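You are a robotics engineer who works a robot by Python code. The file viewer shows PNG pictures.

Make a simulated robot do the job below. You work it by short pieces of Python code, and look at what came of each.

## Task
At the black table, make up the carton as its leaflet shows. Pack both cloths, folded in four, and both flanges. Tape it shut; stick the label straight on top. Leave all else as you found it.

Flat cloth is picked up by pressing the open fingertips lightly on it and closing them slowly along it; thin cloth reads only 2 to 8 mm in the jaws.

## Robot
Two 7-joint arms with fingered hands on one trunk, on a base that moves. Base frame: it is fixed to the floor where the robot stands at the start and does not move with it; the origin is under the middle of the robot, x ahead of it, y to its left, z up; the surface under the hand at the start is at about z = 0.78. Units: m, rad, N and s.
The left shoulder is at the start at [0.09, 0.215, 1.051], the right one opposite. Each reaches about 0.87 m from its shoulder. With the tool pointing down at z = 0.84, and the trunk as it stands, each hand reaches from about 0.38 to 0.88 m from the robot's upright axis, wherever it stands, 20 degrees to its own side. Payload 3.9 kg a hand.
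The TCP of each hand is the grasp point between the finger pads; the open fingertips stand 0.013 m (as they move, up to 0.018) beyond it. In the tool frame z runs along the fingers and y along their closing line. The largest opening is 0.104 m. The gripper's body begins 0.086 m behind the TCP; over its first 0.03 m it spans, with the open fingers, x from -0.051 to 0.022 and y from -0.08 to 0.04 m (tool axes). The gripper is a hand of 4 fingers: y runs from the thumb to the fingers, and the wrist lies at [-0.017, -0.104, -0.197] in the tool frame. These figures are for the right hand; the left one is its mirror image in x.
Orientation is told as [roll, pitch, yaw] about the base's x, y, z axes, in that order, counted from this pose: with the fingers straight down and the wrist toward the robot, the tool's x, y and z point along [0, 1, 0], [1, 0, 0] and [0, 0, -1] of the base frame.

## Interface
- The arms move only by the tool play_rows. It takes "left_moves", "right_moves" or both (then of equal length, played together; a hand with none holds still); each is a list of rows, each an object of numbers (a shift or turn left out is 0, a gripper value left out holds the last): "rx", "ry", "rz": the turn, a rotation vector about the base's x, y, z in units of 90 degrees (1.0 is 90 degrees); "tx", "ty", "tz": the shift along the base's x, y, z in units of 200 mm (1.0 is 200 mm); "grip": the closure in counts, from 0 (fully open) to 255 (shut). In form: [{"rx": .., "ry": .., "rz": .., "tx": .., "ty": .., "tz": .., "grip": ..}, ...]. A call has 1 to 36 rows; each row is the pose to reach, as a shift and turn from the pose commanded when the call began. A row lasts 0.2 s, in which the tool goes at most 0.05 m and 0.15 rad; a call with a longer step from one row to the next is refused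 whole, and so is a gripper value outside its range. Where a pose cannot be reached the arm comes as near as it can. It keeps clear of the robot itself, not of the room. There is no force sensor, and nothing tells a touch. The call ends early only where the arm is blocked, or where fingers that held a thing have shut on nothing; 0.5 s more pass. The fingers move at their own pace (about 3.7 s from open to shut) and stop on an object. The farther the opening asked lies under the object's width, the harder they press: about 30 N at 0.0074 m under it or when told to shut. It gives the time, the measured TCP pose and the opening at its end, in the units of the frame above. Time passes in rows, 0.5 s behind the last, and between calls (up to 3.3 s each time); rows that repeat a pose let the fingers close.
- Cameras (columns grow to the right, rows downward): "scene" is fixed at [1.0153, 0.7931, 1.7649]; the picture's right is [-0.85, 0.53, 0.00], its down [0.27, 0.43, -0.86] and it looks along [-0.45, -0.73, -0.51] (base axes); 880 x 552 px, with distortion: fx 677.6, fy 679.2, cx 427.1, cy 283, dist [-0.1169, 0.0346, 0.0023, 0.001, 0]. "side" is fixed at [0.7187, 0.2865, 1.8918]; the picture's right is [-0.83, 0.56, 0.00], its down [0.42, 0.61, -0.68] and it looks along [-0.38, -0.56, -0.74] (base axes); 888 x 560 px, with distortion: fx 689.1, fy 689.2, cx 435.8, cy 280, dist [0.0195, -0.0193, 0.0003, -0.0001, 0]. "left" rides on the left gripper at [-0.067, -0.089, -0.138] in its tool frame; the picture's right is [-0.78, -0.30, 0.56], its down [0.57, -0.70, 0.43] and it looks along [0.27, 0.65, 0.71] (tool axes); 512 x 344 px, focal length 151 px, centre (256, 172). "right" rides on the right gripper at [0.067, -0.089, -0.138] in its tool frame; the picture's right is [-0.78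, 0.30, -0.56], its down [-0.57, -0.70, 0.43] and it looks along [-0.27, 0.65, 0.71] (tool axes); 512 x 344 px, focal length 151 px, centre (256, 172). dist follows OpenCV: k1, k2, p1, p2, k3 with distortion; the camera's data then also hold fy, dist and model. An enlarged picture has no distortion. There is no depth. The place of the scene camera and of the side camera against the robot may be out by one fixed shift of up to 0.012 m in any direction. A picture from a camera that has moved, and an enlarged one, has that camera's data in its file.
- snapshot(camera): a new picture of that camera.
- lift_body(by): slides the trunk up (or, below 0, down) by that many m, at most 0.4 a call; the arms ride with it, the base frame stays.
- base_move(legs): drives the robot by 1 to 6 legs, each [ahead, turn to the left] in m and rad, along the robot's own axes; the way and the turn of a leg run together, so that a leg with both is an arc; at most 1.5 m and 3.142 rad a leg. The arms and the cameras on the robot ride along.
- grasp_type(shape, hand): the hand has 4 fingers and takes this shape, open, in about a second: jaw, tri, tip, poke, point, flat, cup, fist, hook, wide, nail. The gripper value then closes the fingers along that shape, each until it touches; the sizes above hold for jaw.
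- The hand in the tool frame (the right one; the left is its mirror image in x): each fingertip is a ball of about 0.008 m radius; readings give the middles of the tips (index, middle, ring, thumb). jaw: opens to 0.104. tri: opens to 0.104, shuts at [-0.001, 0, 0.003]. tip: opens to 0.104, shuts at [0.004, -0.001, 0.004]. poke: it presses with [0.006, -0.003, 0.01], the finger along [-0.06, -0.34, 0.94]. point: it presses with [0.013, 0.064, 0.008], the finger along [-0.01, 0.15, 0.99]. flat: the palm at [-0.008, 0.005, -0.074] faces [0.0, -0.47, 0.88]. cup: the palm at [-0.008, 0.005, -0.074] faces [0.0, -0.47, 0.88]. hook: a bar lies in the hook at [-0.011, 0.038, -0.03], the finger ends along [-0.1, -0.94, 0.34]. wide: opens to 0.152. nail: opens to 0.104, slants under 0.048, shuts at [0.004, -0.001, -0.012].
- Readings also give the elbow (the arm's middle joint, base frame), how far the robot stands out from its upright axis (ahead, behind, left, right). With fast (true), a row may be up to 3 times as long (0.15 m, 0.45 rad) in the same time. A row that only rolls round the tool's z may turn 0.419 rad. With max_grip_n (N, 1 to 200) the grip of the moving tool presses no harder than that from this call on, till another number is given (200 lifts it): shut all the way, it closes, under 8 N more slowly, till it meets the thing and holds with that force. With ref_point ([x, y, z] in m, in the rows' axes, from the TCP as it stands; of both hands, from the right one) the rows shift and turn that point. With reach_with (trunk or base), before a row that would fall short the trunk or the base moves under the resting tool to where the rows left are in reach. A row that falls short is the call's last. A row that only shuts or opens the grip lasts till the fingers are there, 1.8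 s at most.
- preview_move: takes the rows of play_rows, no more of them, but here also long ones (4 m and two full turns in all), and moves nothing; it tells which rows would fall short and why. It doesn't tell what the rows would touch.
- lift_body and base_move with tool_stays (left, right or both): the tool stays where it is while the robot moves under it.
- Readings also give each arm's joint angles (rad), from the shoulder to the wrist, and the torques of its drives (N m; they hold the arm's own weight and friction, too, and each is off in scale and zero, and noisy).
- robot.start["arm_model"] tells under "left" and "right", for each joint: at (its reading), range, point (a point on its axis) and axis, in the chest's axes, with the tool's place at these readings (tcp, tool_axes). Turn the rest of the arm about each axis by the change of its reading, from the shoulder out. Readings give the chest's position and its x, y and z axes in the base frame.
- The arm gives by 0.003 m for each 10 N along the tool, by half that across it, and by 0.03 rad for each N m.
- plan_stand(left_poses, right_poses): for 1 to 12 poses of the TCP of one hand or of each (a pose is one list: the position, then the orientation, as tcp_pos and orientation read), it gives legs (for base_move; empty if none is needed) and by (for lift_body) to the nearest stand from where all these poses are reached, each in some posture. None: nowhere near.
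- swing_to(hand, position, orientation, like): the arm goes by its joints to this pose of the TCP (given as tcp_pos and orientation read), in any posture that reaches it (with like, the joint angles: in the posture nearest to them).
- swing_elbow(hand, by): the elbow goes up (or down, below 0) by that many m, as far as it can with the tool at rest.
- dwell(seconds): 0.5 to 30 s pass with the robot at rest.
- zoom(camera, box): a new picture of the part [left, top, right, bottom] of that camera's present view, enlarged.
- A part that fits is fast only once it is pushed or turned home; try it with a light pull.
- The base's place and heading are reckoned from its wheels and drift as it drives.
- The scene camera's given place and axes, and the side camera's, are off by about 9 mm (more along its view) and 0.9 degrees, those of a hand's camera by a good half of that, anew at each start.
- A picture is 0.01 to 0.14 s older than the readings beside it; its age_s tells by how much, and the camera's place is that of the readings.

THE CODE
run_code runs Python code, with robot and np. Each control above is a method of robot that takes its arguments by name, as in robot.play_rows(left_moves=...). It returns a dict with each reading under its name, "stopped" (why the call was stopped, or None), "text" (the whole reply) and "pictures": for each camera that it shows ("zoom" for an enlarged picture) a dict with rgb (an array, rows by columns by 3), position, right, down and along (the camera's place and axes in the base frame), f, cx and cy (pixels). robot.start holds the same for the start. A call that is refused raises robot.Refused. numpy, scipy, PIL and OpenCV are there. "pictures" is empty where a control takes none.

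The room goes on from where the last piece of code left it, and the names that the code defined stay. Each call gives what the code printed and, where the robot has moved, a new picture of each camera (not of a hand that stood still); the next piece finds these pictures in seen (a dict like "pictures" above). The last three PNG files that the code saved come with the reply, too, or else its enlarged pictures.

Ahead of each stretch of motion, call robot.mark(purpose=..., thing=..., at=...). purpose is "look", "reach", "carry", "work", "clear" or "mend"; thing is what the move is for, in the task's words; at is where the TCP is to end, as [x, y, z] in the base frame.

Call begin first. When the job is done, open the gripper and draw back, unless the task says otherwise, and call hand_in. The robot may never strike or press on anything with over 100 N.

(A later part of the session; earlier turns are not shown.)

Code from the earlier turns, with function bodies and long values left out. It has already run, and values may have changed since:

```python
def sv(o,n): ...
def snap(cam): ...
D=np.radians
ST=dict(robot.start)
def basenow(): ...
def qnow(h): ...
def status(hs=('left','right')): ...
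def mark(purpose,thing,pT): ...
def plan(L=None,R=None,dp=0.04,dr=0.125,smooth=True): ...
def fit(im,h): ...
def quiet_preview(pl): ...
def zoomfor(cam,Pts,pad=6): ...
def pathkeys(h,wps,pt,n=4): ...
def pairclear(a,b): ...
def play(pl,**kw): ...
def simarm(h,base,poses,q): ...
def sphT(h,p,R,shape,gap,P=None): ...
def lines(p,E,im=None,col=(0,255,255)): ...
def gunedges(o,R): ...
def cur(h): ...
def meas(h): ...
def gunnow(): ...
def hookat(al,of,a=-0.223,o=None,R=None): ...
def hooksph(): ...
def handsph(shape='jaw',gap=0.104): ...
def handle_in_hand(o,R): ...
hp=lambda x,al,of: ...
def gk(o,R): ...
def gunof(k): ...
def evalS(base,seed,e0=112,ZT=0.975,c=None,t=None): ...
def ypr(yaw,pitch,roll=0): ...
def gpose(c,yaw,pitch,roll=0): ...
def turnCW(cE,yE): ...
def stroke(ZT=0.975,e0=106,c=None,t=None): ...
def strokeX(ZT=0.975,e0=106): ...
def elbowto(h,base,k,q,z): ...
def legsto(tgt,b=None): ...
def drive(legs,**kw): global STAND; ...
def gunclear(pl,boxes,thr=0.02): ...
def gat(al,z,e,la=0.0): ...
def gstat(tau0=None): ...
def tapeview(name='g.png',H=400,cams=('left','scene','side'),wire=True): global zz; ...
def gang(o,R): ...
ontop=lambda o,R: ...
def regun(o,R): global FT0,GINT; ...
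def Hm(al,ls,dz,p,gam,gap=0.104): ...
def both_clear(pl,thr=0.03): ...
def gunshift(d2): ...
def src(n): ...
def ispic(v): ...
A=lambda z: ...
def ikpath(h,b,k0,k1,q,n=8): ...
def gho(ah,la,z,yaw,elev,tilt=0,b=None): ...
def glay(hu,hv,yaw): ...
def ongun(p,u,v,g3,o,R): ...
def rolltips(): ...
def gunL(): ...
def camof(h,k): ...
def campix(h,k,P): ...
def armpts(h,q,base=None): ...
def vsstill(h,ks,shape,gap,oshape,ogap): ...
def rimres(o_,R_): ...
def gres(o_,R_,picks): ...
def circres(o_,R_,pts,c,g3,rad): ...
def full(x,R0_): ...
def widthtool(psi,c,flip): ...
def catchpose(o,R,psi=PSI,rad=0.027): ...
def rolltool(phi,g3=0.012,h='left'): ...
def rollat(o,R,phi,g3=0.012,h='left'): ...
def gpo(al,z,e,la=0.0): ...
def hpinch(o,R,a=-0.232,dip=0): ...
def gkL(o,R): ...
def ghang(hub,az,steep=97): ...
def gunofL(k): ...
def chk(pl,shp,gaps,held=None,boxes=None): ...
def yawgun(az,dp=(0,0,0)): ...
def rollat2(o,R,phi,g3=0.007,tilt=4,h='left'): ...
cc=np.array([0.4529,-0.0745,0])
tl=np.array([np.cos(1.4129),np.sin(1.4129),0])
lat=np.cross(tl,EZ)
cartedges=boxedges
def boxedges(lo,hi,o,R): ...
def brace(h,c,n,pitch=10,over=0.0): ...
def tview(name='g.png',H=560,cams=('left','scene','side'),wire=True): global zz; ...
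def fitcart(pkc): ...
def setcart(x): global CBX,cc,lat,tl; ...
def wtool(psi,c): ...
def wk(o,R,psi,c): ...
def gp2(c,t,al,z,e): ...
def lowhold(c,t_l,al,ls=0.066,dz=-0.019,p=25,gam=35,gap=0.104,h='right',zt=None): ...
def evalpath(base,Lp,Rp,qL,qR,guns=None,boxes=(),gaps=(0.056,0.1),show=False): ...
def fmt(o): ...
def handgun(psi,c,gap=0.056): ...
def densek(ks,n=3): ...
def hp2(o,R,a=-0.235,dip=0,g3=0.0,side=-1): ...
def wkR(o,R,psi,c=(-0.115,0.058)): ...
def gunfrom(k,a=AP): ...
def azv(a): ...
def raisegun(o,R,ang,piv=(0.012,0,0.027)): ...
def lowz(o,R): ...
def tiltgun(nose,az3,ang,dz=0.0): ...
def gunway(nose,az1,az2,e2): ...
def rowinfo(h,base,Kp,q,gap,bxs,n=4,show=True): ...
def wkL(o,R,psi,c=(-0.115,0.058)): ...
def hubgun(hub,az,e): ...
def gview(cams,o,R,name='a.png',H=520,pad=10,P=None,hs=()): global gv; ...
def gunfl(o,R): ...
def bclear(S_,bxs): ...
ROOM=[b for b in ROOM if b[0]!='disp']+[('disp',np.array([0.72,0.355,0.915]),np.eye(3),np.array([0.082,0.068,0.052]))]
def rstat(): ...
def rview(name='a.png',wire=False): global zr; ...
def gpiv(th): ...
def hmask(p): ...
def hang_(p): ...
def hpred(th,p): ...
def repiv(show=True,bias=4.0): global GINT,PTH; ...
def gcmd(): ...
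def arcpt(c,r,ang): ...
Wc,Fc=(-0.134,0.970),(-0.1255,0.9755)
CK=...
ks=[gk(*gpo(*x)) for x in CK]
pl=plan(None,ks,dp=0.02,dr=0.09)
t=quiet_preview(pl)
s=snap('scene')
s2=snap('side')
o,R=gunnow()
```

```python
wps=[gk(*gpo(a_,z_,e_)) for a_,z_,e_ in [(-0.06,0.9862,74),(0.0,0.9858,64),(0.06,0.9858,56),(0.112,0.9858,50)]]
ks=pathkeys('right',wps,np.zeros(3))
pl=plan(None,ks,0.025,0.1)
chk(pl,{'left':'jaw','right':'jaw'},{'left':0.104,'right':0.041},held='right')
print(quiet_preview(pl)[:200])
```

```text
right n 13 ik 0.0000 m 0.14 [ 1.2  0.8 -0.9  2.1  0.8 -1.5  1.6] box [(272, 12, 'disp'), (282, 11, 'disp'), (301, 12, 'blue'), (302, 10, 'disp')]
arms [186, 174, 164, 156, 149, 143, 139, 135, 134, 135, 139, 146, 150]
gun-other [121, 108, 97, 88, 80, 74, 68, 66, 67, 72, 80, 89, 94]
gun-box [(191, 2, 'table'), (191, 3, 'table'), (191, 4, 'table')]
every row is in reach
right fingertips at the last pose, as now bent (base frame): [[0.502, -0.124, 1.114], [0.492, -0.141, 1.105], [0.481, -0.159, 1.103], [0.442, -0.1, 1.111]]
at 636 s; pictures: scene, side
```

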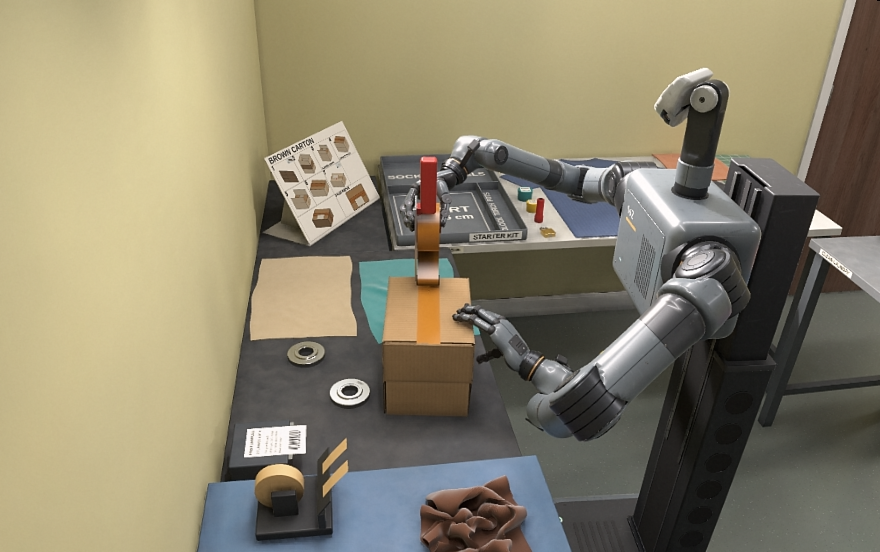

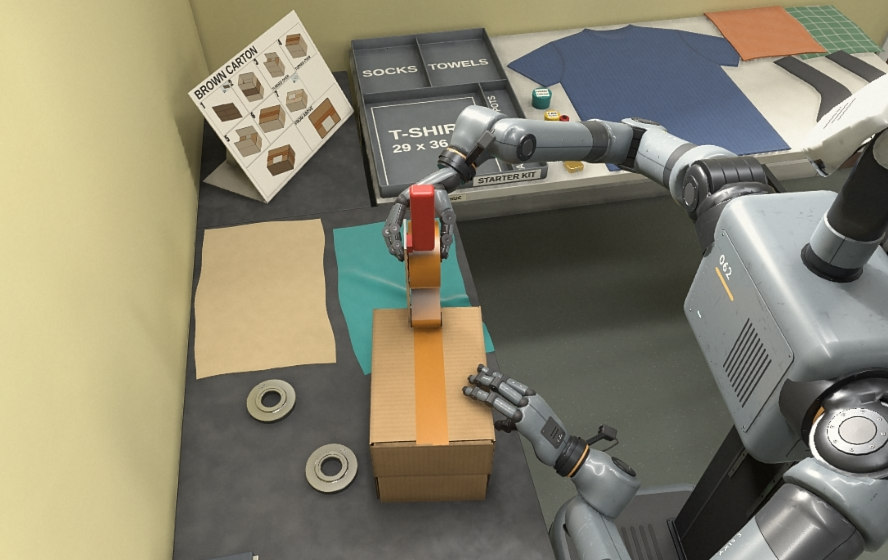

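```python
mark('work','tape along the bottom seam',wps[-1][0])
play(pl)
repiv(bias=2.5); print(gcmd()); rstat(); status(); rview()
```

```text
pivot 7.0 iou 0.83 elev 48.2
(np.float64(0.10827364654642217), np.float64(0.9873352309127104), np.float64(48.2579426145986))
roller al,lat,z [ 0.1078 -0.0003  0.988 ] F tl,lat,z [ 1.7 11.2  7.5] gap 0.0409
t 639.4 base [-0.067  0.085 -0.089  1.211]
left tcp [ 0.3571 -0.0284  0.9244] err [-2.  -1.4 13.8] mm [-1.4 -1.8 -0.2] gap 0.1039 q [ 1.01  0.72 -1.98  1.83 -1.31 -1.35  2.4 ] tau [2.58, 3.75, -5.8, 1.44, 2.79, 3.78, -0.34]
right tcp [0.4762 0.0813 1.1139] err [-1.1 -0.3  0.7] mm [-0.1 -0.3  0. ] gap 0.0409 q [ 1.13  0.75 -0.91  2.14  0.81 -1.51  1.62] tau [17.06, 3.43, 12.12, 1.91, -1.89, 0.78, 0.14]
at 639 s; pictures: scene, right, side, a.png
```

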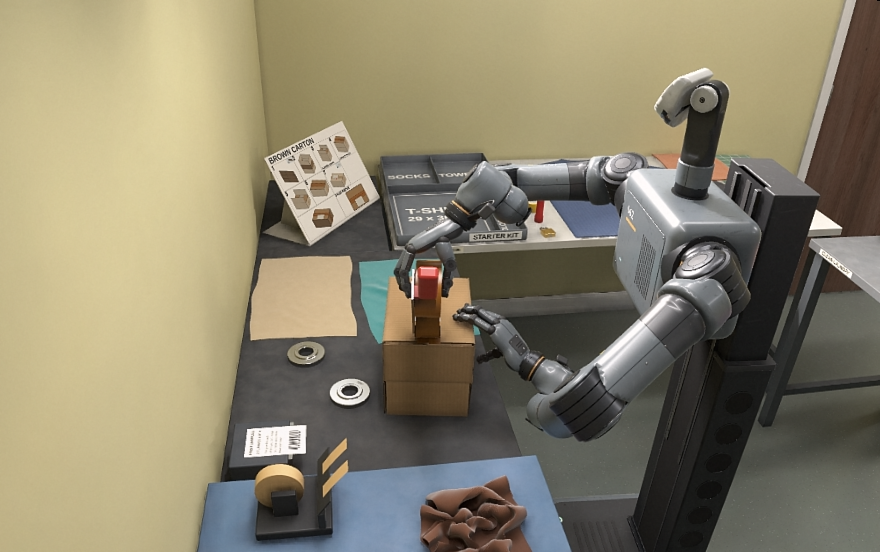

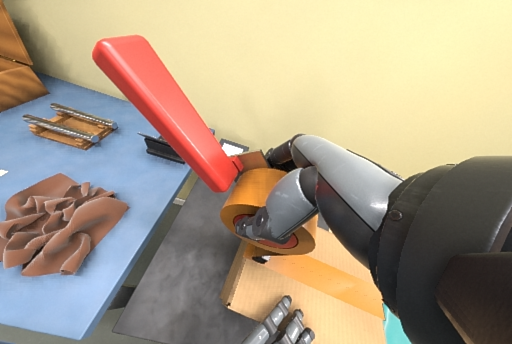

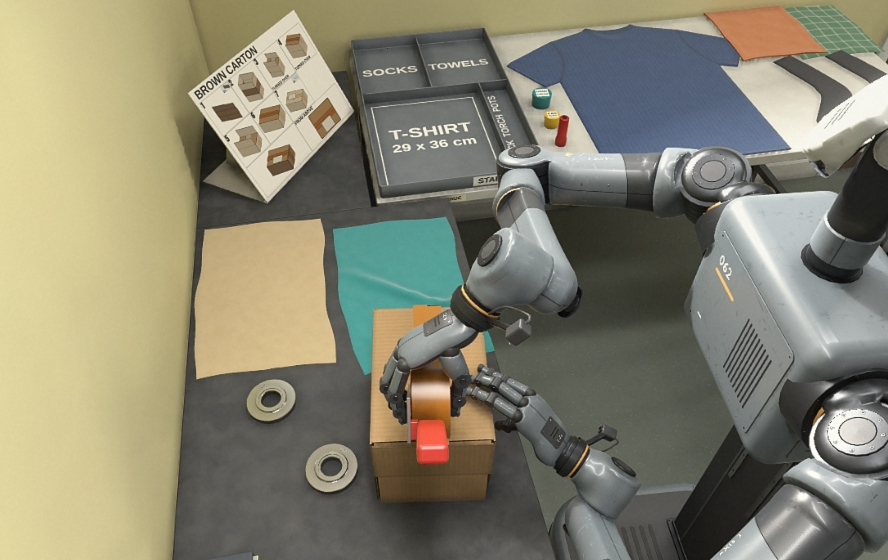

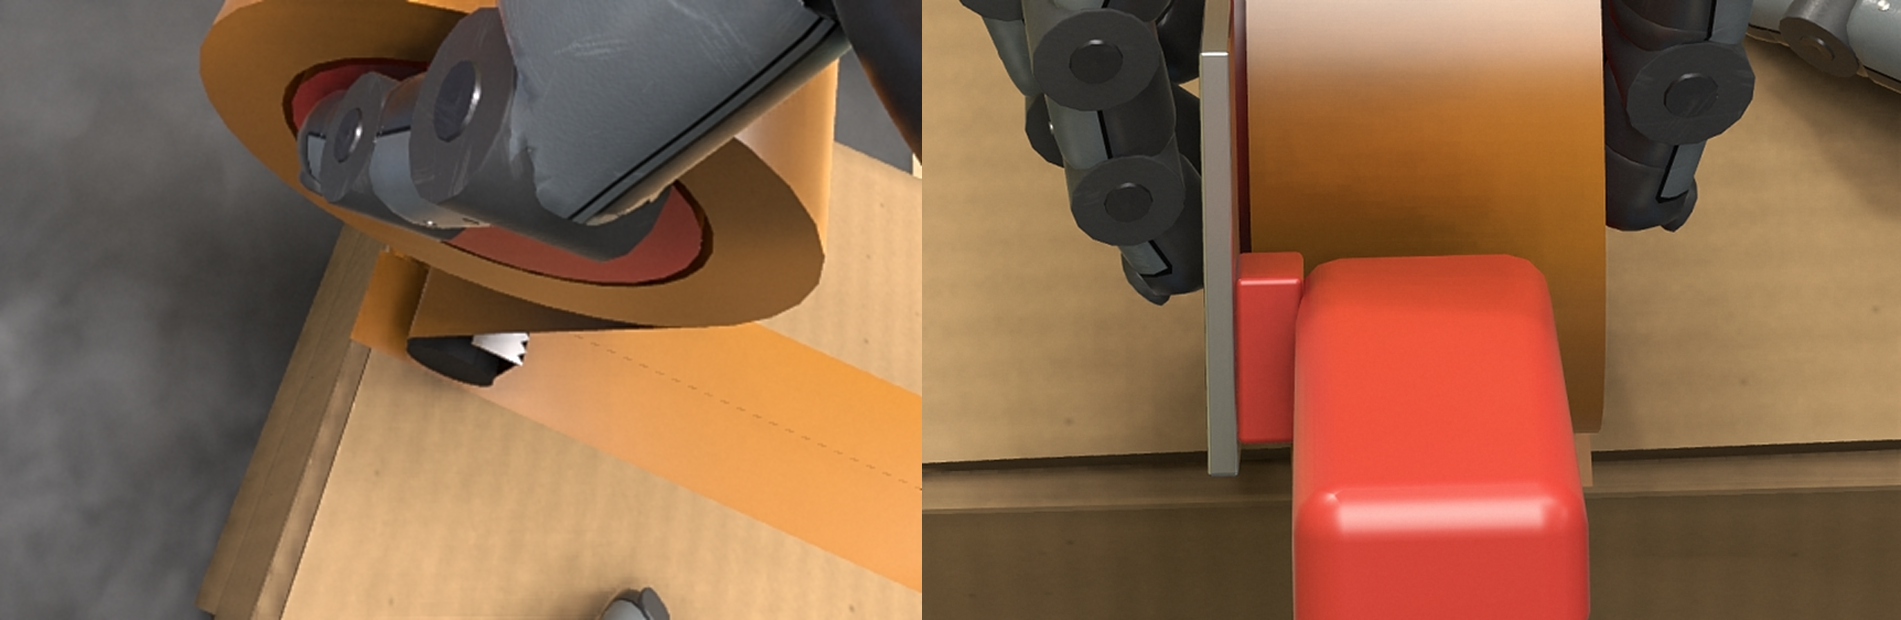

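```python
tR0=np.array(ST['right_joint torques'])
Fc=(0.1255,0.9755); Wc=(0.131,0.970); rr=0.0108
seq=[(0.122,0.9862,46),arcpt(Fc,rr,60)+(38,),arcpt(Wc,rr,45)+(26,),arcpt(Wc,rr,15)+(14,),(0.1412,0.962,7)]
wps=[gk(*gpo(*s_)) for s_ in seq]
ks=pathkeys('right',wps,np.zeros(3))
pl=plan(None,ks,0.02,0.08)
chk(pl,{'left':'jaw','right':'jaw'},{'left':0.104,'right':0.041},held='right')
t=quiet_preview(pl); print(t[:100])
if t.startswith('every'):
    mark('work','tape round the left corner',wps[-1][0]); play(pl)
    repiv(bias=2.5); print(gcmd()); rstat(); status(); rview()
```

```text
right n 11 ik 0.0000 m 0.33 [ 1.7  0.2 -1.5  1.4  1.1 -1.7  1.5] box [(149, 10, 'disp'), (155, 9, 'disp'), (167, 8, 'disp'), (167, 10, 'blue')]
arms [154, 160, 165, 169, 172, 160, 140, 122, 106, 90, 84]
gun-other [97, 103, 107, 110, 113, 115, 117, 119, 120, 120, 120]
gun-box [(103, 10, 'brown'), (116, 9, 'brown'), (120, 10, 'disp')]
every row is in reach
right fingertips at the last pose, as now bent (base frame): [[0.555, -0.039, 
pivot 12.8 iou 0.83 elev 0.7
(np.float64(0.1357699999543532), np.float64(0.9739789474703535), np.float64(1.2099737398067982))
roller al,lat,z [ 0.1379 -0.0012  0.9777] F tl,lat,z [-11.2   0.5  -3.8] gap 0.0413
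t 642.0 base [-0.067  0.086 -0.088  1.211]
left tcp [ 0.3564 -0.028   0.9248] err [-2.6 -1.  14.1] mm [-1.3 -1.9 -0.2] gap 0.1039 q [ 1.01  0.72 -1.98  1.83 -1.31 -1.35  2.4 ] tau [1.88, 4.48, -6.06, 0.94, 3.12, 3.51, -0.4]
right tcp [0.4917 0.1868 1.0265] err [-1.1  2.8  2.7] mm [-0.5 -0.2  0. ] gap 0.0413 q [ 1.66  0.13 -1.44  1.39  1.   -1.75  1.49] tau [16.02, 6.95, 7.64, -1.39, -1.07, -1.41, -0.14]
at 642 s; pictures: scene, right, side, a.png
```

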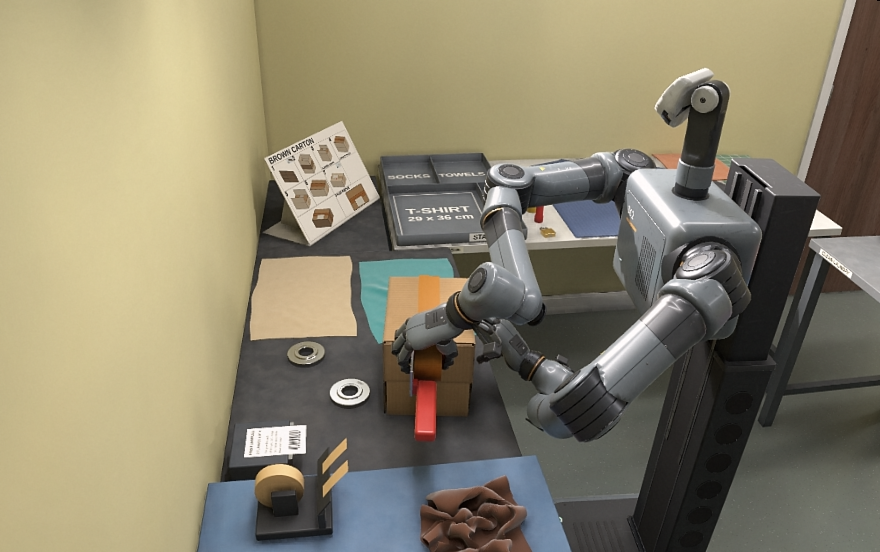

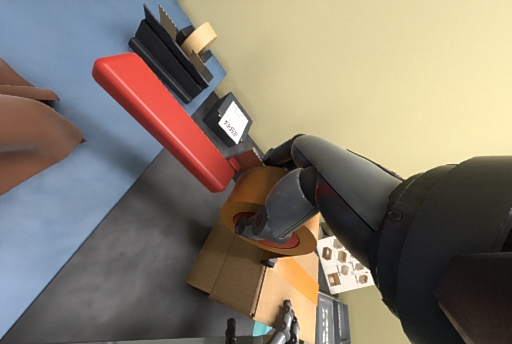

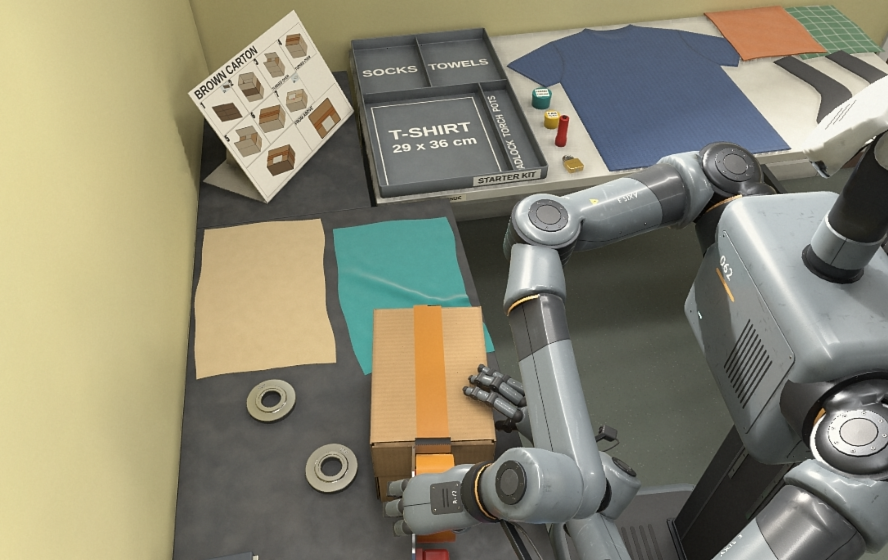

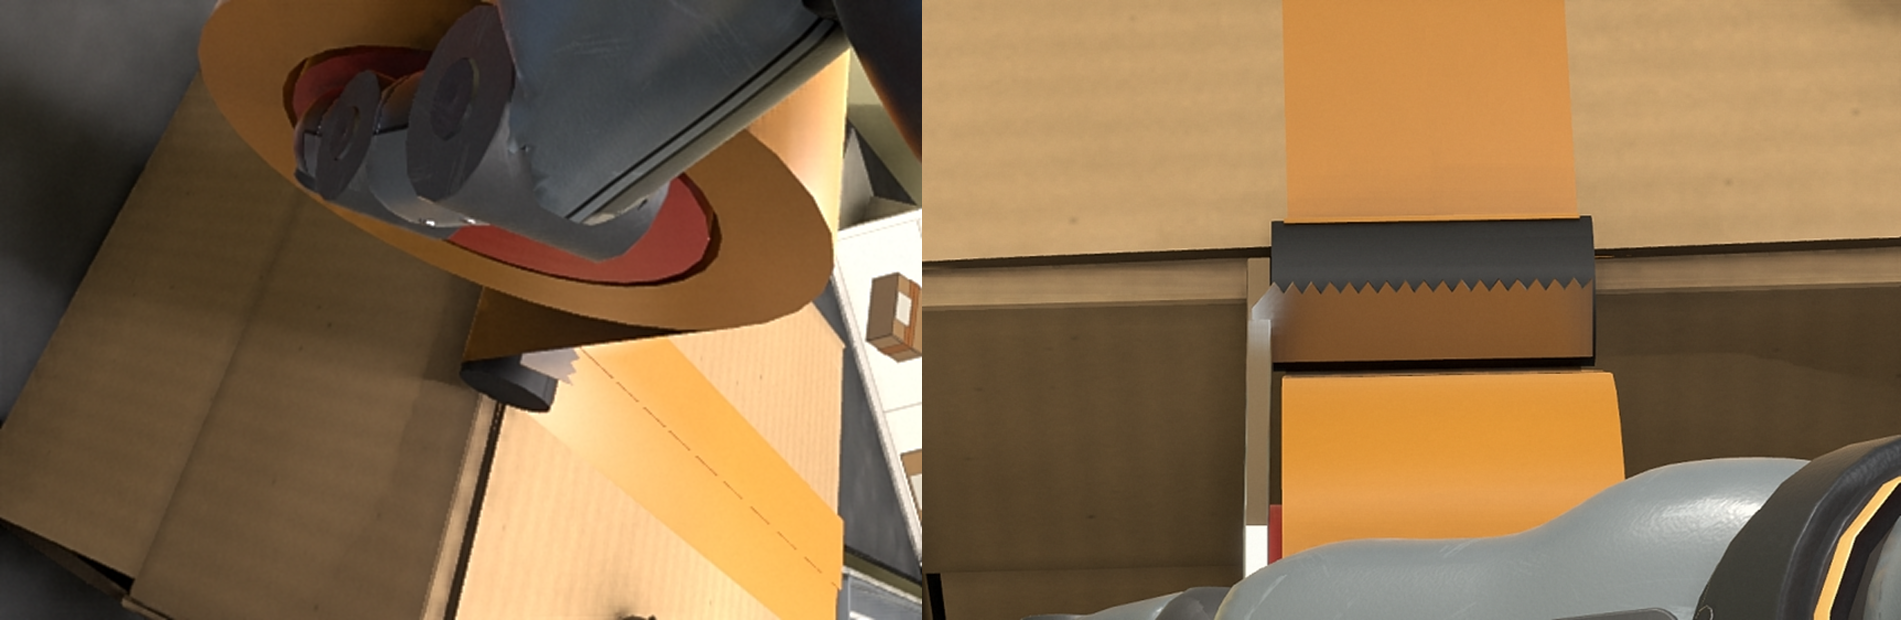

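```python
seq=[(0.1405,0.9755,1),(0.1438,0.969,0),(0.1438,0.955,-2)]
wps=[gk(*gpo(*s_)) for s_ in seq]
ks=pathkeys('right',wps,np.zeros(3))
pl=plan(None,ks,0.008,0.08)
chk(pl,{'left':'jaw','right':'jaw'},{'left':0.104,'right':0.041},held='right')
t=quiet_preview(pl); print(t[:100])
if t.startswith('every'):
    mark('work','tape down the left end wall',wps[-1][0]); play(pl)
    repiv(bias=2.5); print(gcmd()); rstat(); status(); rview()
```

```text
right n 6 ik 0.0000 m 0.28 [ 1.8  0.1 -1.6  1.3  1.1 -1.6  1.5] box [(126, 5, 'disp'), (128, 4, 'disp'), (133, 3, 'disp'), (137, 2, 'disp')]
arms [84, 80, 78, 74, 70, 69]
gun-other [119, 122, 123, 123, 123, 123]
gun-box [(54, 5, 'brown'), (58, 4, 'brown'), (67, 3, 'brown')]
every row is in reach
right fingertips at the last pose, as now bent (base frame): [[0.56, -0.03, 0.
pivot 7.0 iou 0.87 elev 3.9
(np.float64(0.14858795938557587), np.float64(0.942623560177379), np.float64(3.776006544037481))
roller al,lat,z [ 0.1492 -0.0004  0.9429] F tl,lat,z [-5.8  1.2 -0.4] gap 0.0409
t 643.9 base [-0.067  0.085 -0.089  1.211]
left tcp [ 0.3567 -0.0282  0.9248] err [-2.4 -1.2 14.1] mm [-1.5 -1.9 -0.1] gap 0.1039 q [ 1.01  0.72 -1.98  1.83 -1.31 -1.35  2.4 ] tau [2.98, 3.39, -5.93, 0.61, 3.07, 3.76, -0.48]
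right tcp [0.494  0.1952 0.9984] err [-0.4  0.5  0.5] mm [ 0.1 -0.2 -0.1] gap 0.0409 q [ 1.64  0.04 -1.49  1.28  0.98 -1.73  1.47] tau [18.16, 6.1, 9.8, -0.94, -1.93, -0.6, 0.02]
at 644 s; pictures: scene, right, side, a.png
```

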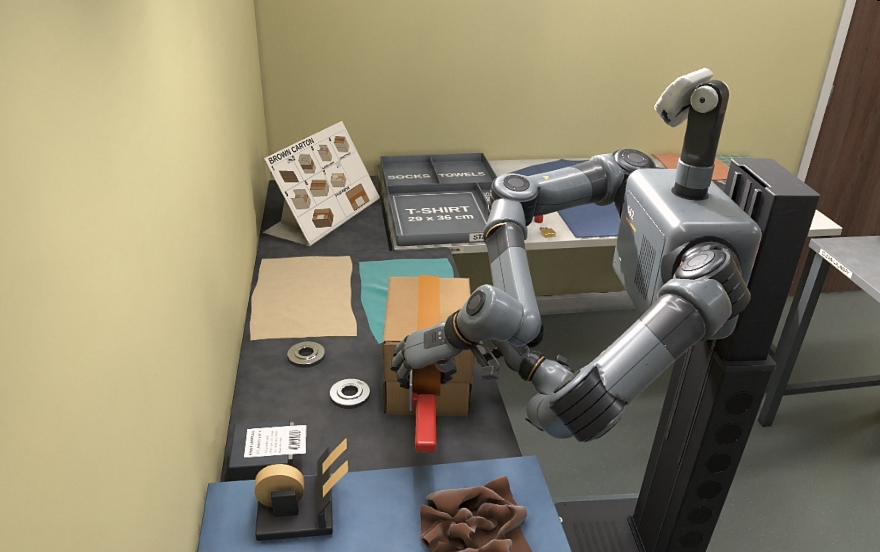

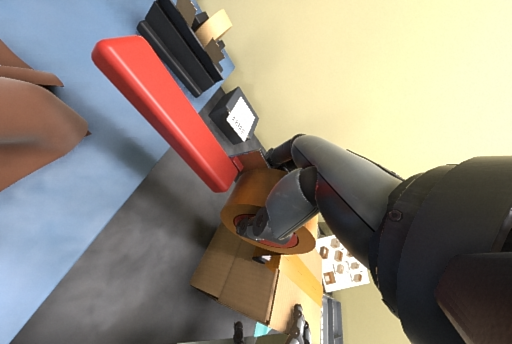

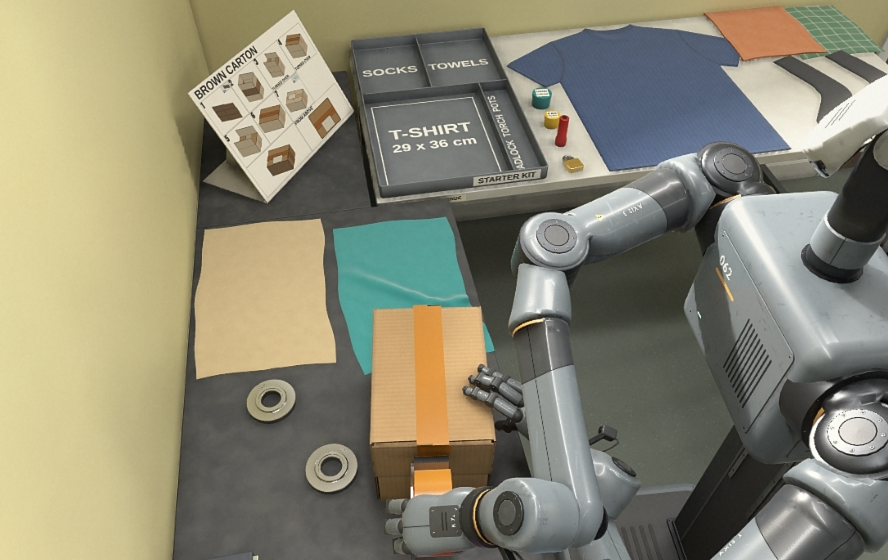

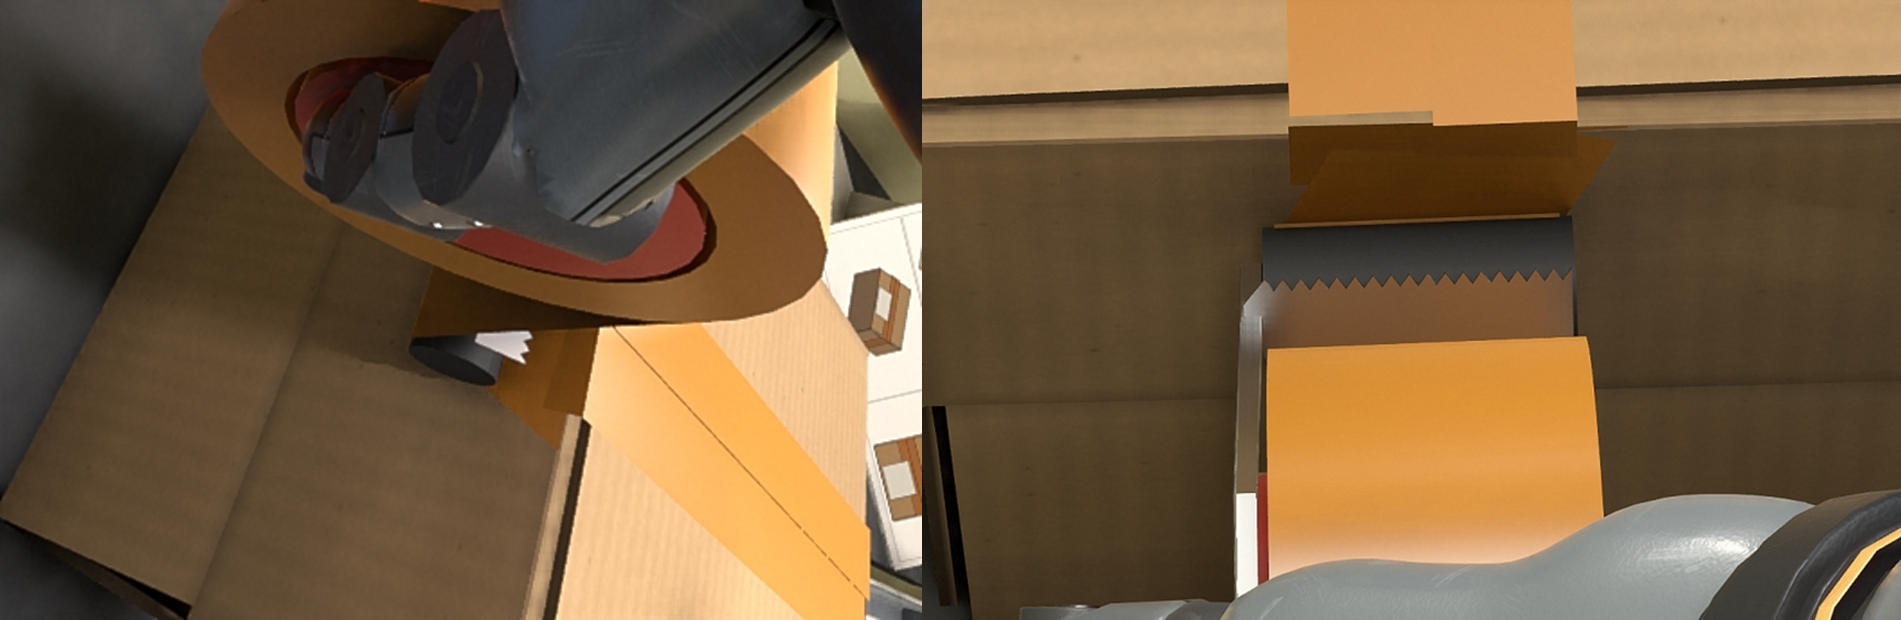

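```python
tR0=np.array(ST['right_joint torques'])
wps=[gk(*gpo(0.1415,0.951,3))]
ks=pathkeys('right',wps,np.zeros(3),n=2)
pl=plan(None,ks,0.008,0.08)
play(pl)
repiv(bias=2.5); print(gcmd()); rstat(); status(); rview()
```

```text
pivot 3.8 iou 0.87 elev 6.6
(np.float64(0.14464085461292714), np.float64(0.9441526972488422), np.float64(6.257371945921889))
roller al,lat,z [ 0.1454 -0.0009  0.9445] F tl,lat,z [-2.1 -0.7  0.4] gap 0.0409
t 644.8 base [-0.067  0.085 -0.089  1.211]
left tcp [ 0.3568 -0.0283  0.9246] err [-2.2 -1.3 14. ] mm [-1.4 -1.8 -0.3] gap 0.1039 q [ 1.01  0.72 -1.98  1.83 -1.31 -1.35  2.4 ] tau [2.61, 4.23, -5.74, 0.93, 3.1, 3.84, -0.37]
right tcp [0.4927 0.189  1.0056] err [-0.8  0.6  1. ] mm [ 0.3  0.  -0. ] gap 0.0409 q [ 1.65  0.06 -1.48  1.31  0.99 -1.75  1.46] tau [18.09, 6.88, 9.32, -1.07, -1.73, -1.23, -0.15]
at 645 s; pictures: scene, right, side, a.png
```

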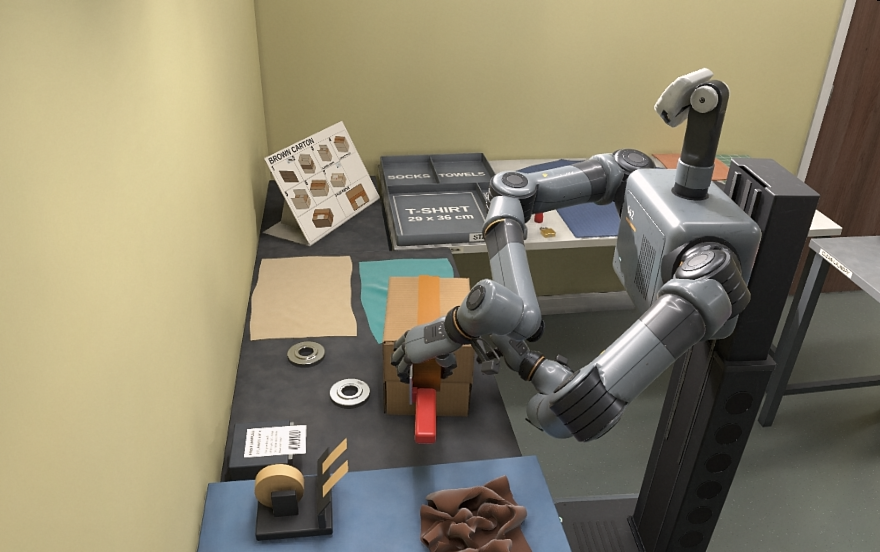

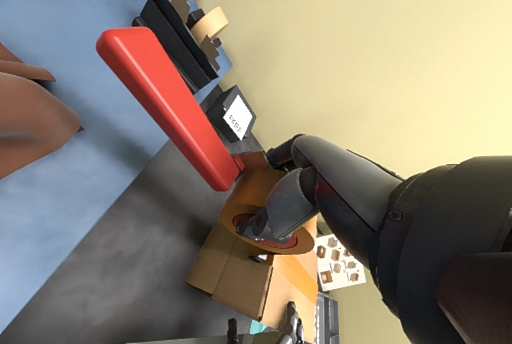

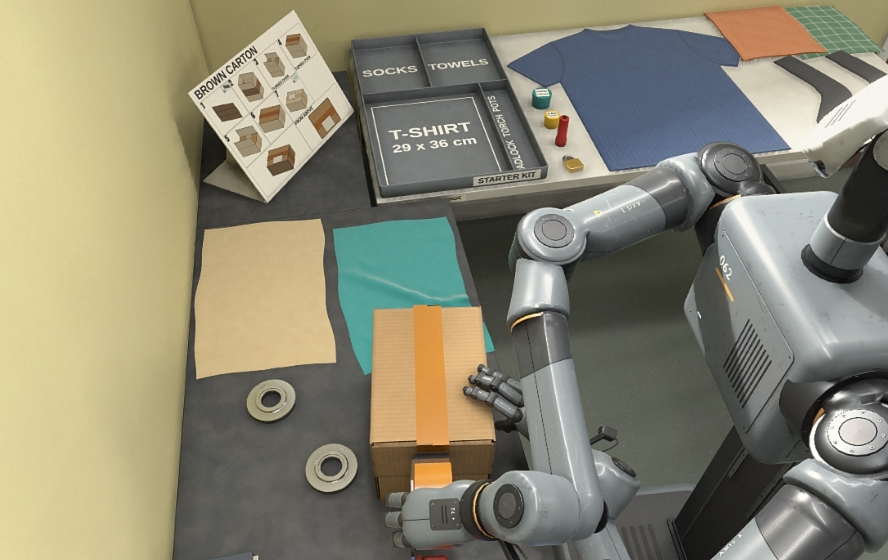

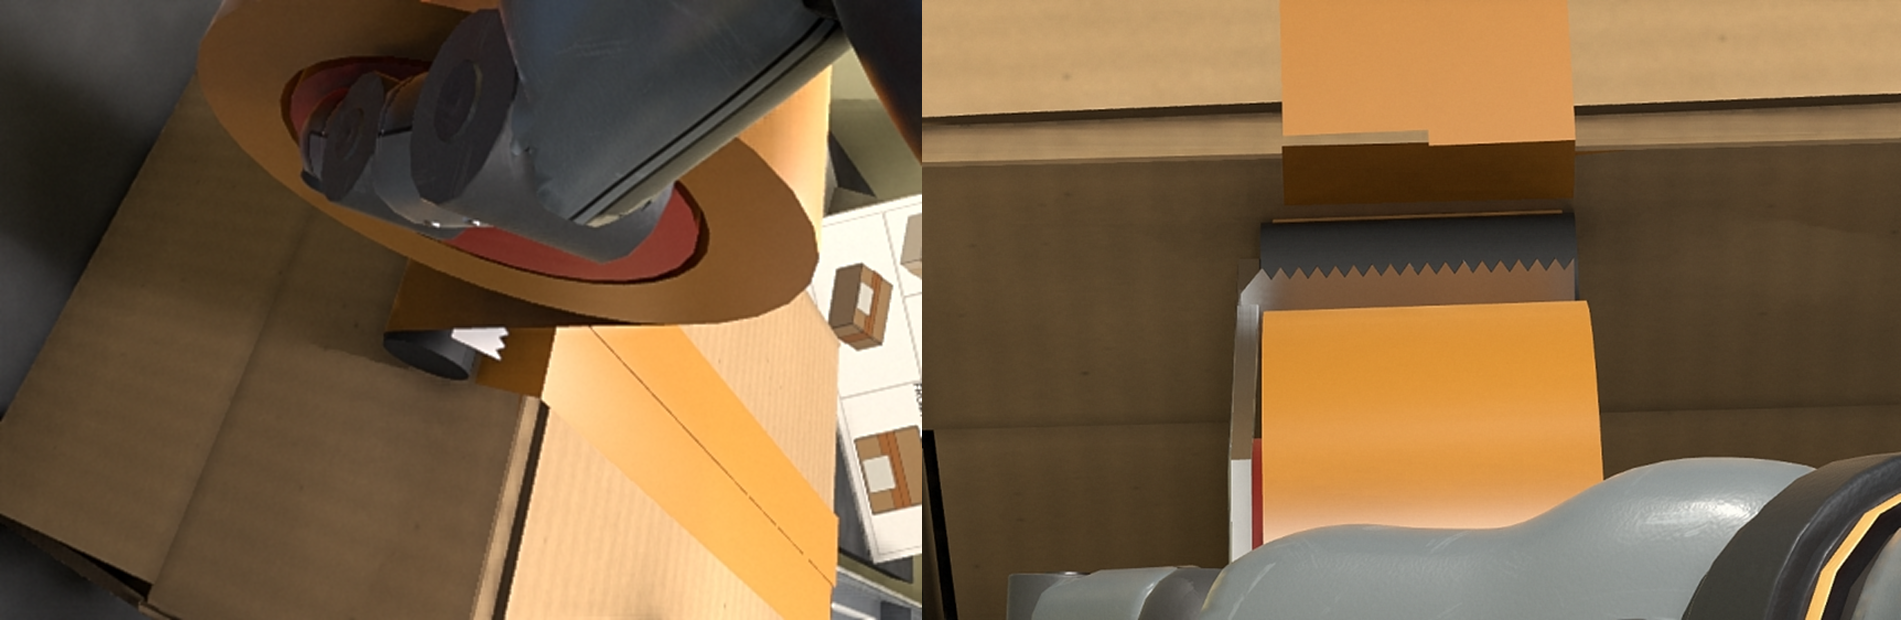

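```python
wps=[gk(*gpo(0.1432,0.940,4)),gk(*gpo(0.1432,0.927,2))]
ks=pathkeys('right',wps,np.zeros(3),n=2)
pl=plan(None,ks,0.008,0.08)
chk(pl,{'left':'jaw','right':'jaw'},{'left':0.104,'right':0.041},held='right')
play(pl)
repiv(bias=2.5); print(gcmd()); rstat(); status(); rview()
```

```text
right n 5 ik 0.0000 m 0.27 [ 1.7 -0.  -1.6  1.2  1.1 -1.7  1.5] box [(116, 4, 'disp'), (118, 3, 'disp'), (122, 2, 'disp'), (124, 4, 'blue')]
arms [66, 61, 57, 54, 53]
gun-other [121, 120, 121, 121, 121]
gun-box [(45, 4, 'brown'), (49, 3, 'brown'), (58, 2, 'brown')]
pivot 2.8 iou 0.87 elev 3.3
(np.float64(0.14422892457116832), np.float64(0.9249245492877713), np.float64(3.021230308315137))
roller al,lat,z [ 0.1452 -0.0015  0.9246] F tl,lat,z [-2.8 -0.4  0.2] gap 0.0409
t 646.2 base [-0.067  0.085 -0.089  1.211]
left tcp [ 0.3568 -0.0282  0.9247] err [-2.3 -1.2 14. ] mm [-1.4 -1.8 -0.1] gap 0.1039 q [ 1.01  0.72 -1.98  1.83 -1.31 -1.35  2.4 ] tau [2.09, 3.83, -6.03, 1.36, 3.1, 3.63, -0.45]
right tcp [0.493  0.1922 0.9787] err [-0.9  0.9  0.3] mm [ 0.3  0.  -0.2] gap 0.0409 q [ 1.63 -0.03 -1.54  1.18  0.98 -1.75  1.43] tau [18.44, 7.04, 8.64, -1.3, -1.73, -1.34, -0.21]
at 646 s; pictures: scene, right, side, a.png
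```

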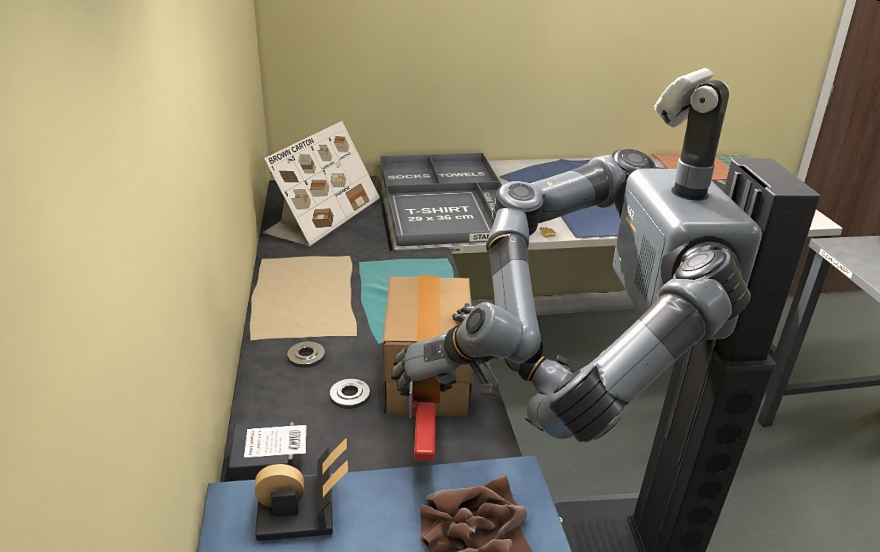

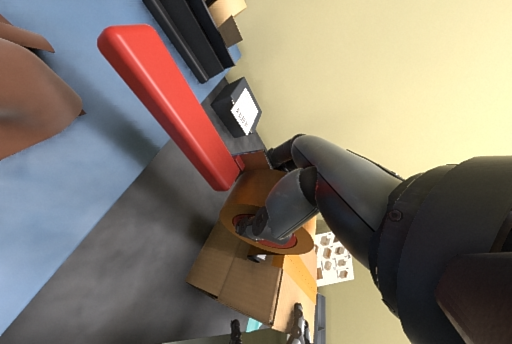

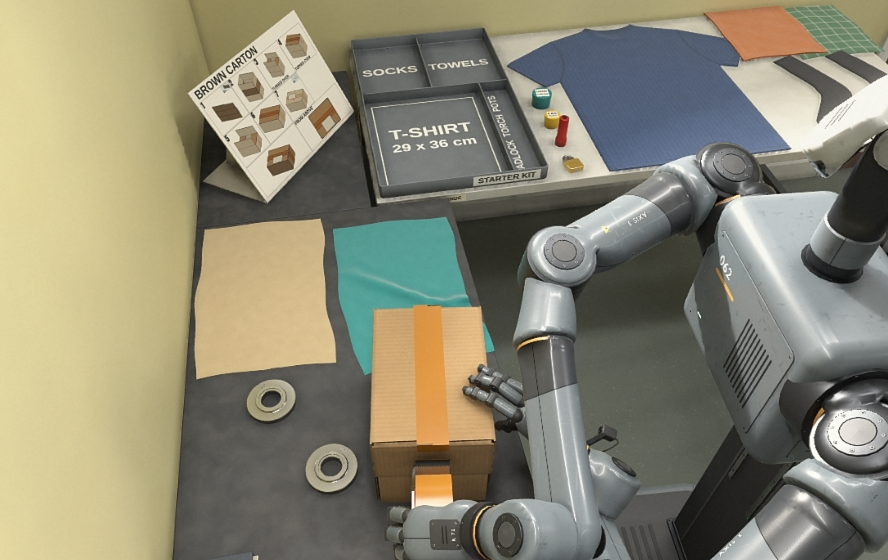

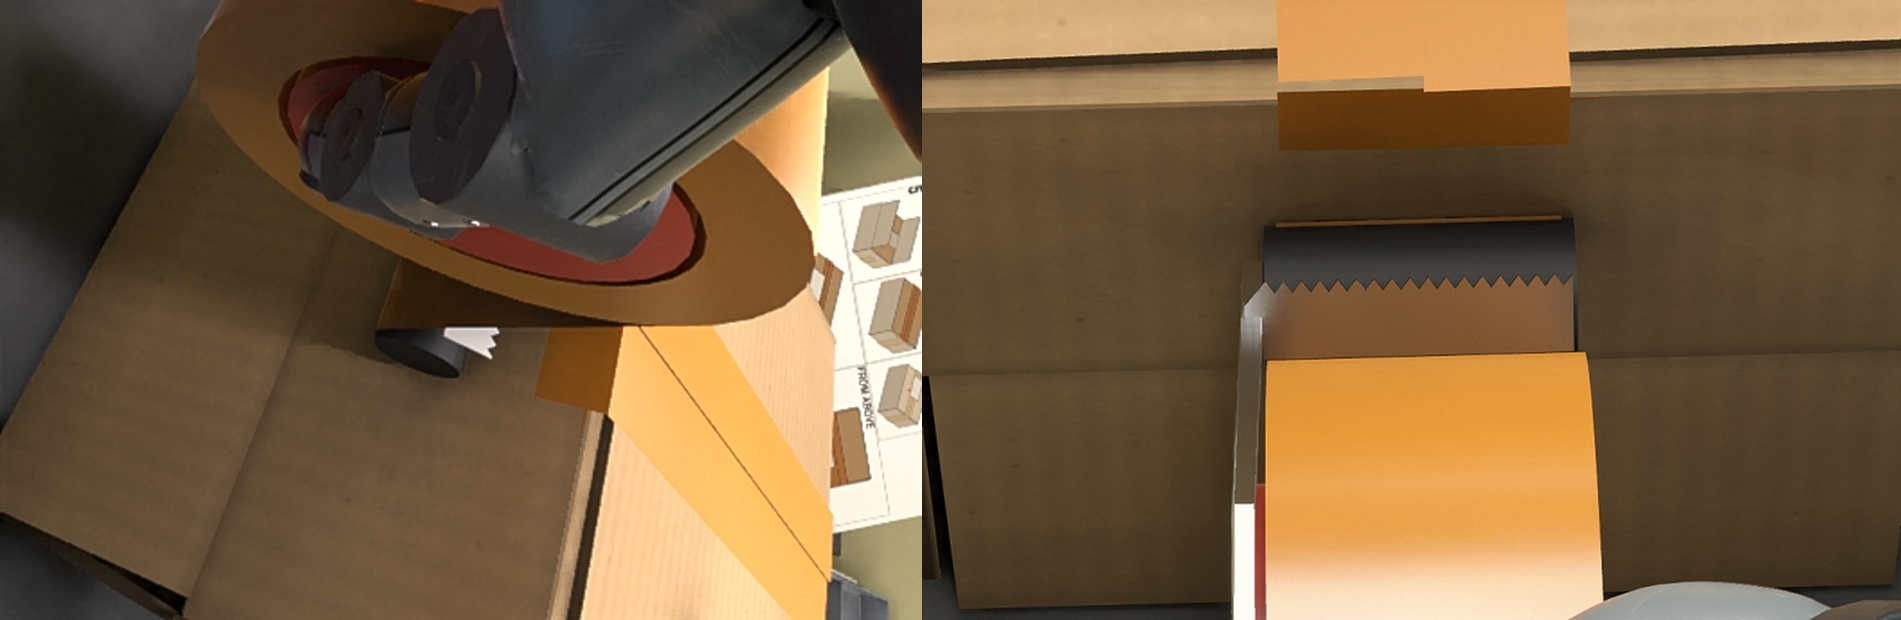

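```python
GINT=gpiv(7.0)
wps=[gk(*gpo(0.152,0.935,-3)),gk(*gpo(0.151,0.964,-17))]
ks=pathkeys('right',wps,np.zeros(3),n=3)
pl=plan(None,ks,0.02,0.1)
chk(pl,{'left':'jaw','right':'jaw'},{'left':0.104,'right':0.041},held='right')
print(quiet_preview(pl)[:100])
for z_,e_ in [(0.964,-17),(0.95,-14),(0.93,-10),(0.912,-6)]:
    o,R=gpo(0.143,z_,e_); print(z_,np.round(o-R[:,0]*0.29+R[:,1]*0.0185,3))
z=zoomfor('scene',np.array([[0.35,0.25,0.86],[0.6,0.25,0.86],[0.35,0.5,0.92],[0.6,0.5,0.92]]),pad=10)
o,R=gpo(0.143,0.912,-6)
sv(fit(lines(z,gunedges(o,R)),700),'a.png')
```

```text
right n 5 ik 0.0068 m 0.05 [ 1.7 -0.4 -1.8  0.7  1.2 -1.7  1.2] box [(94, 4, 'disp'), (96, 3, 'disp'), (99, 2, 'disp'), (103, 1, 'disp')]
arms [42, 27, 17, 12, 9]
gun-other [126, 130, 129, 129, 129]
gun-box [(-13, 4, 'brown'), (-7, 3, 'brown'), (7, 2, 'brown')]
right hand would fall short: row 3, 4, 5 (row 3: the arm would meet the robot's body; short by 0.002
0.964 [0.513 0.347 0.897]
0.95 [0.513 0.35  0.898]
0.93 [0.514 0.353 0.898]
0.912 [0.514 0.355 0.9  ]
at 646 s; pictures: scene, side, a.png
```

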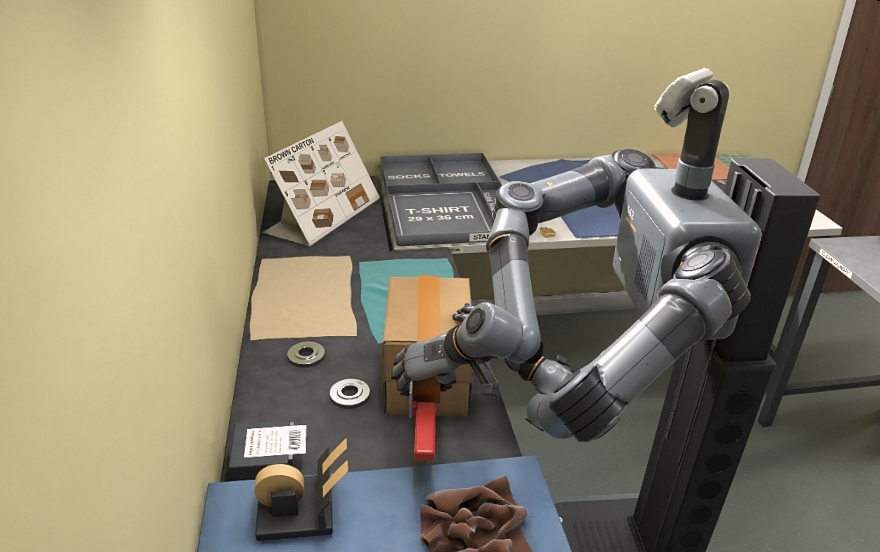

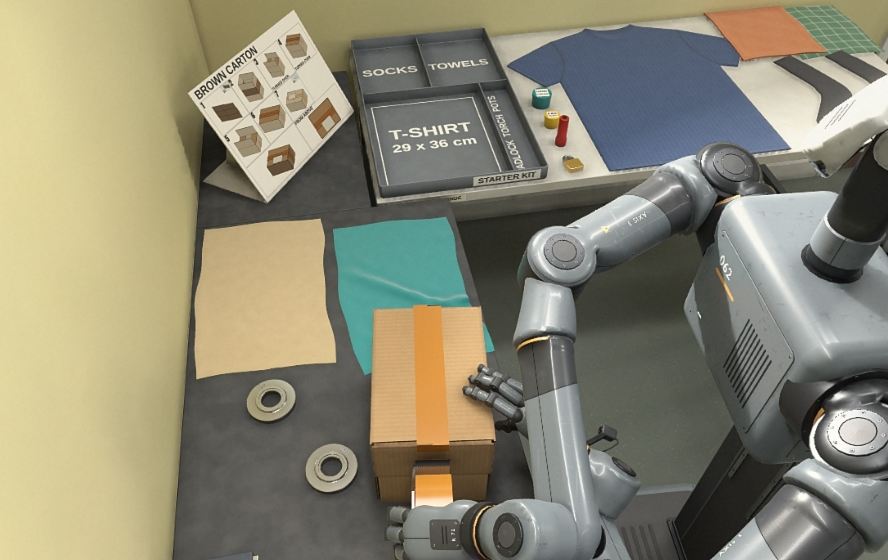

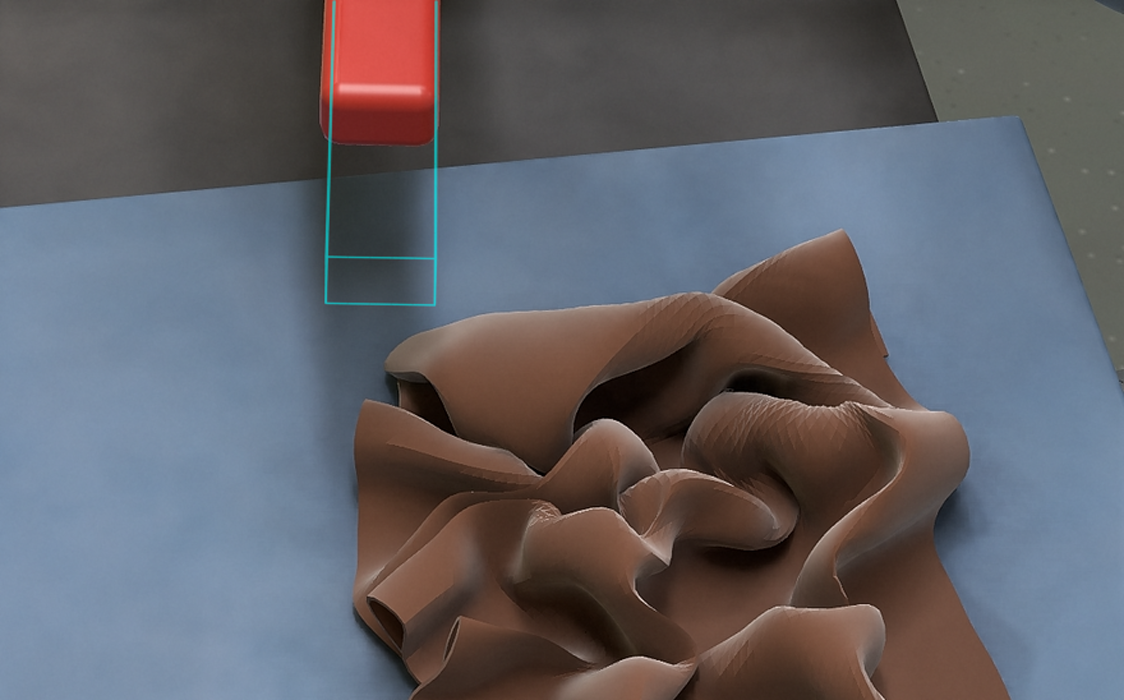

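```python
for e1,e2 in [(-8,-5),(-6,-3),(-4,-2)]:
    wps=[gk(*gpo(0.152,0.935,0)),gk(*gpo(0.150,0.964,e1)),gk(*gpo(0.143,0.964,e1)),gk(*gpo(0.143,0.912,e2))]
    ks=pathkeys('right',wps,np.zeros(3),n=3)
    pl=plan(None,ks,0.02,0.1)
    chk(pl,{'left':'jaw','right':'jaw'},{'left':0.104,'right':0.041},held='right')
    print(quiet_preview(pl)[:200])
k=pl['right'][-1]; r=simarm('right',basenow(),[k_[:2] for k_ in pl['right']],qnow('right'))[-1]
print(pairclear(sphT('left',*cur('left'),'jaw',0.104,armpts('left',qnow('left'))),sphT('right',*k[:2],'jaw',0.041,r[3])))
```

```text
right n 6 ik 0.0000 m 0.25 [ 1.7 -0.1 -1.7  1.1  1.1 -1.7  1.4] box [(97, 5, 'blue'), (103, 5, 'disp'), (104, 4, 'blue'), (104, 4, 'disp')]
arms [46, 32, 29, 34, 32, 28]
gun-other [128, 129, 123, 123, 125, 125]
gun-box [(-4, 5, 'brown'), (4, 4, 'brown'), (19, 3, 'brown')]
every row is in reach
right fingertips at the last pose, as now bent (base frame): [[0.56, -0.03, 0.942], [0.552, -0.046, 0.952], [0.543, -0.058, 0.968], [0.501, -0.004, 0.948]]
right n 6 ik 0.0000 m 0.26 [ 1.7 -0.1 -1.7  1.1  1.1 -1.7  1.5] box [(101, 5, 'blue'), (105, 5, 'disp'), (107, 4, 'disp'), (108, 4, 'blue')]
arms [46, 35, 37, 40, 39, 36]
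gun-other [127, 128, 122, 123, 124, 124]
gun-box [(6, 5, 'brown'), (13, 4, 'brown'), (28, 3, 'brown')]
every row is in reach
right fingertips at the last pose, as now bent (base frame): [[0.56, -0.031, 0.946], [0.551, -0.047, 0.956], [0.542, -0.06, 0.971], [0.501, -0.005, 0.952]]
right n 6 ik 0.0000 m 0.27 [ 1.7 -0.1 -1.7  1.2  1.1 -1.6  1.5] box [(104, 5, 'blue'), (107, 5, 'disp'), (109, 4, 'disp'), (110, 4, 'blue')]
arms [46, 40, 44, 45, 44, 40]
gun-other [127, 128, 122, 123, 123, 123]
gun-box [(11, 5, 'brown'), (19, 4, 'brown'), (34, 3, 'brown')]
every row is in reach
right fingertips at the last pose, as now bent (base frame): [[0.56, -0.031, 0.949], [0.551, -0.048, 0.958], [0.542, -0.061, 0.973], [0.501, -0.005, 0.955]]
(np.float64(0.04024956669446867), 'arm', 'arm')
at 646 s; pictures: scene, side
```

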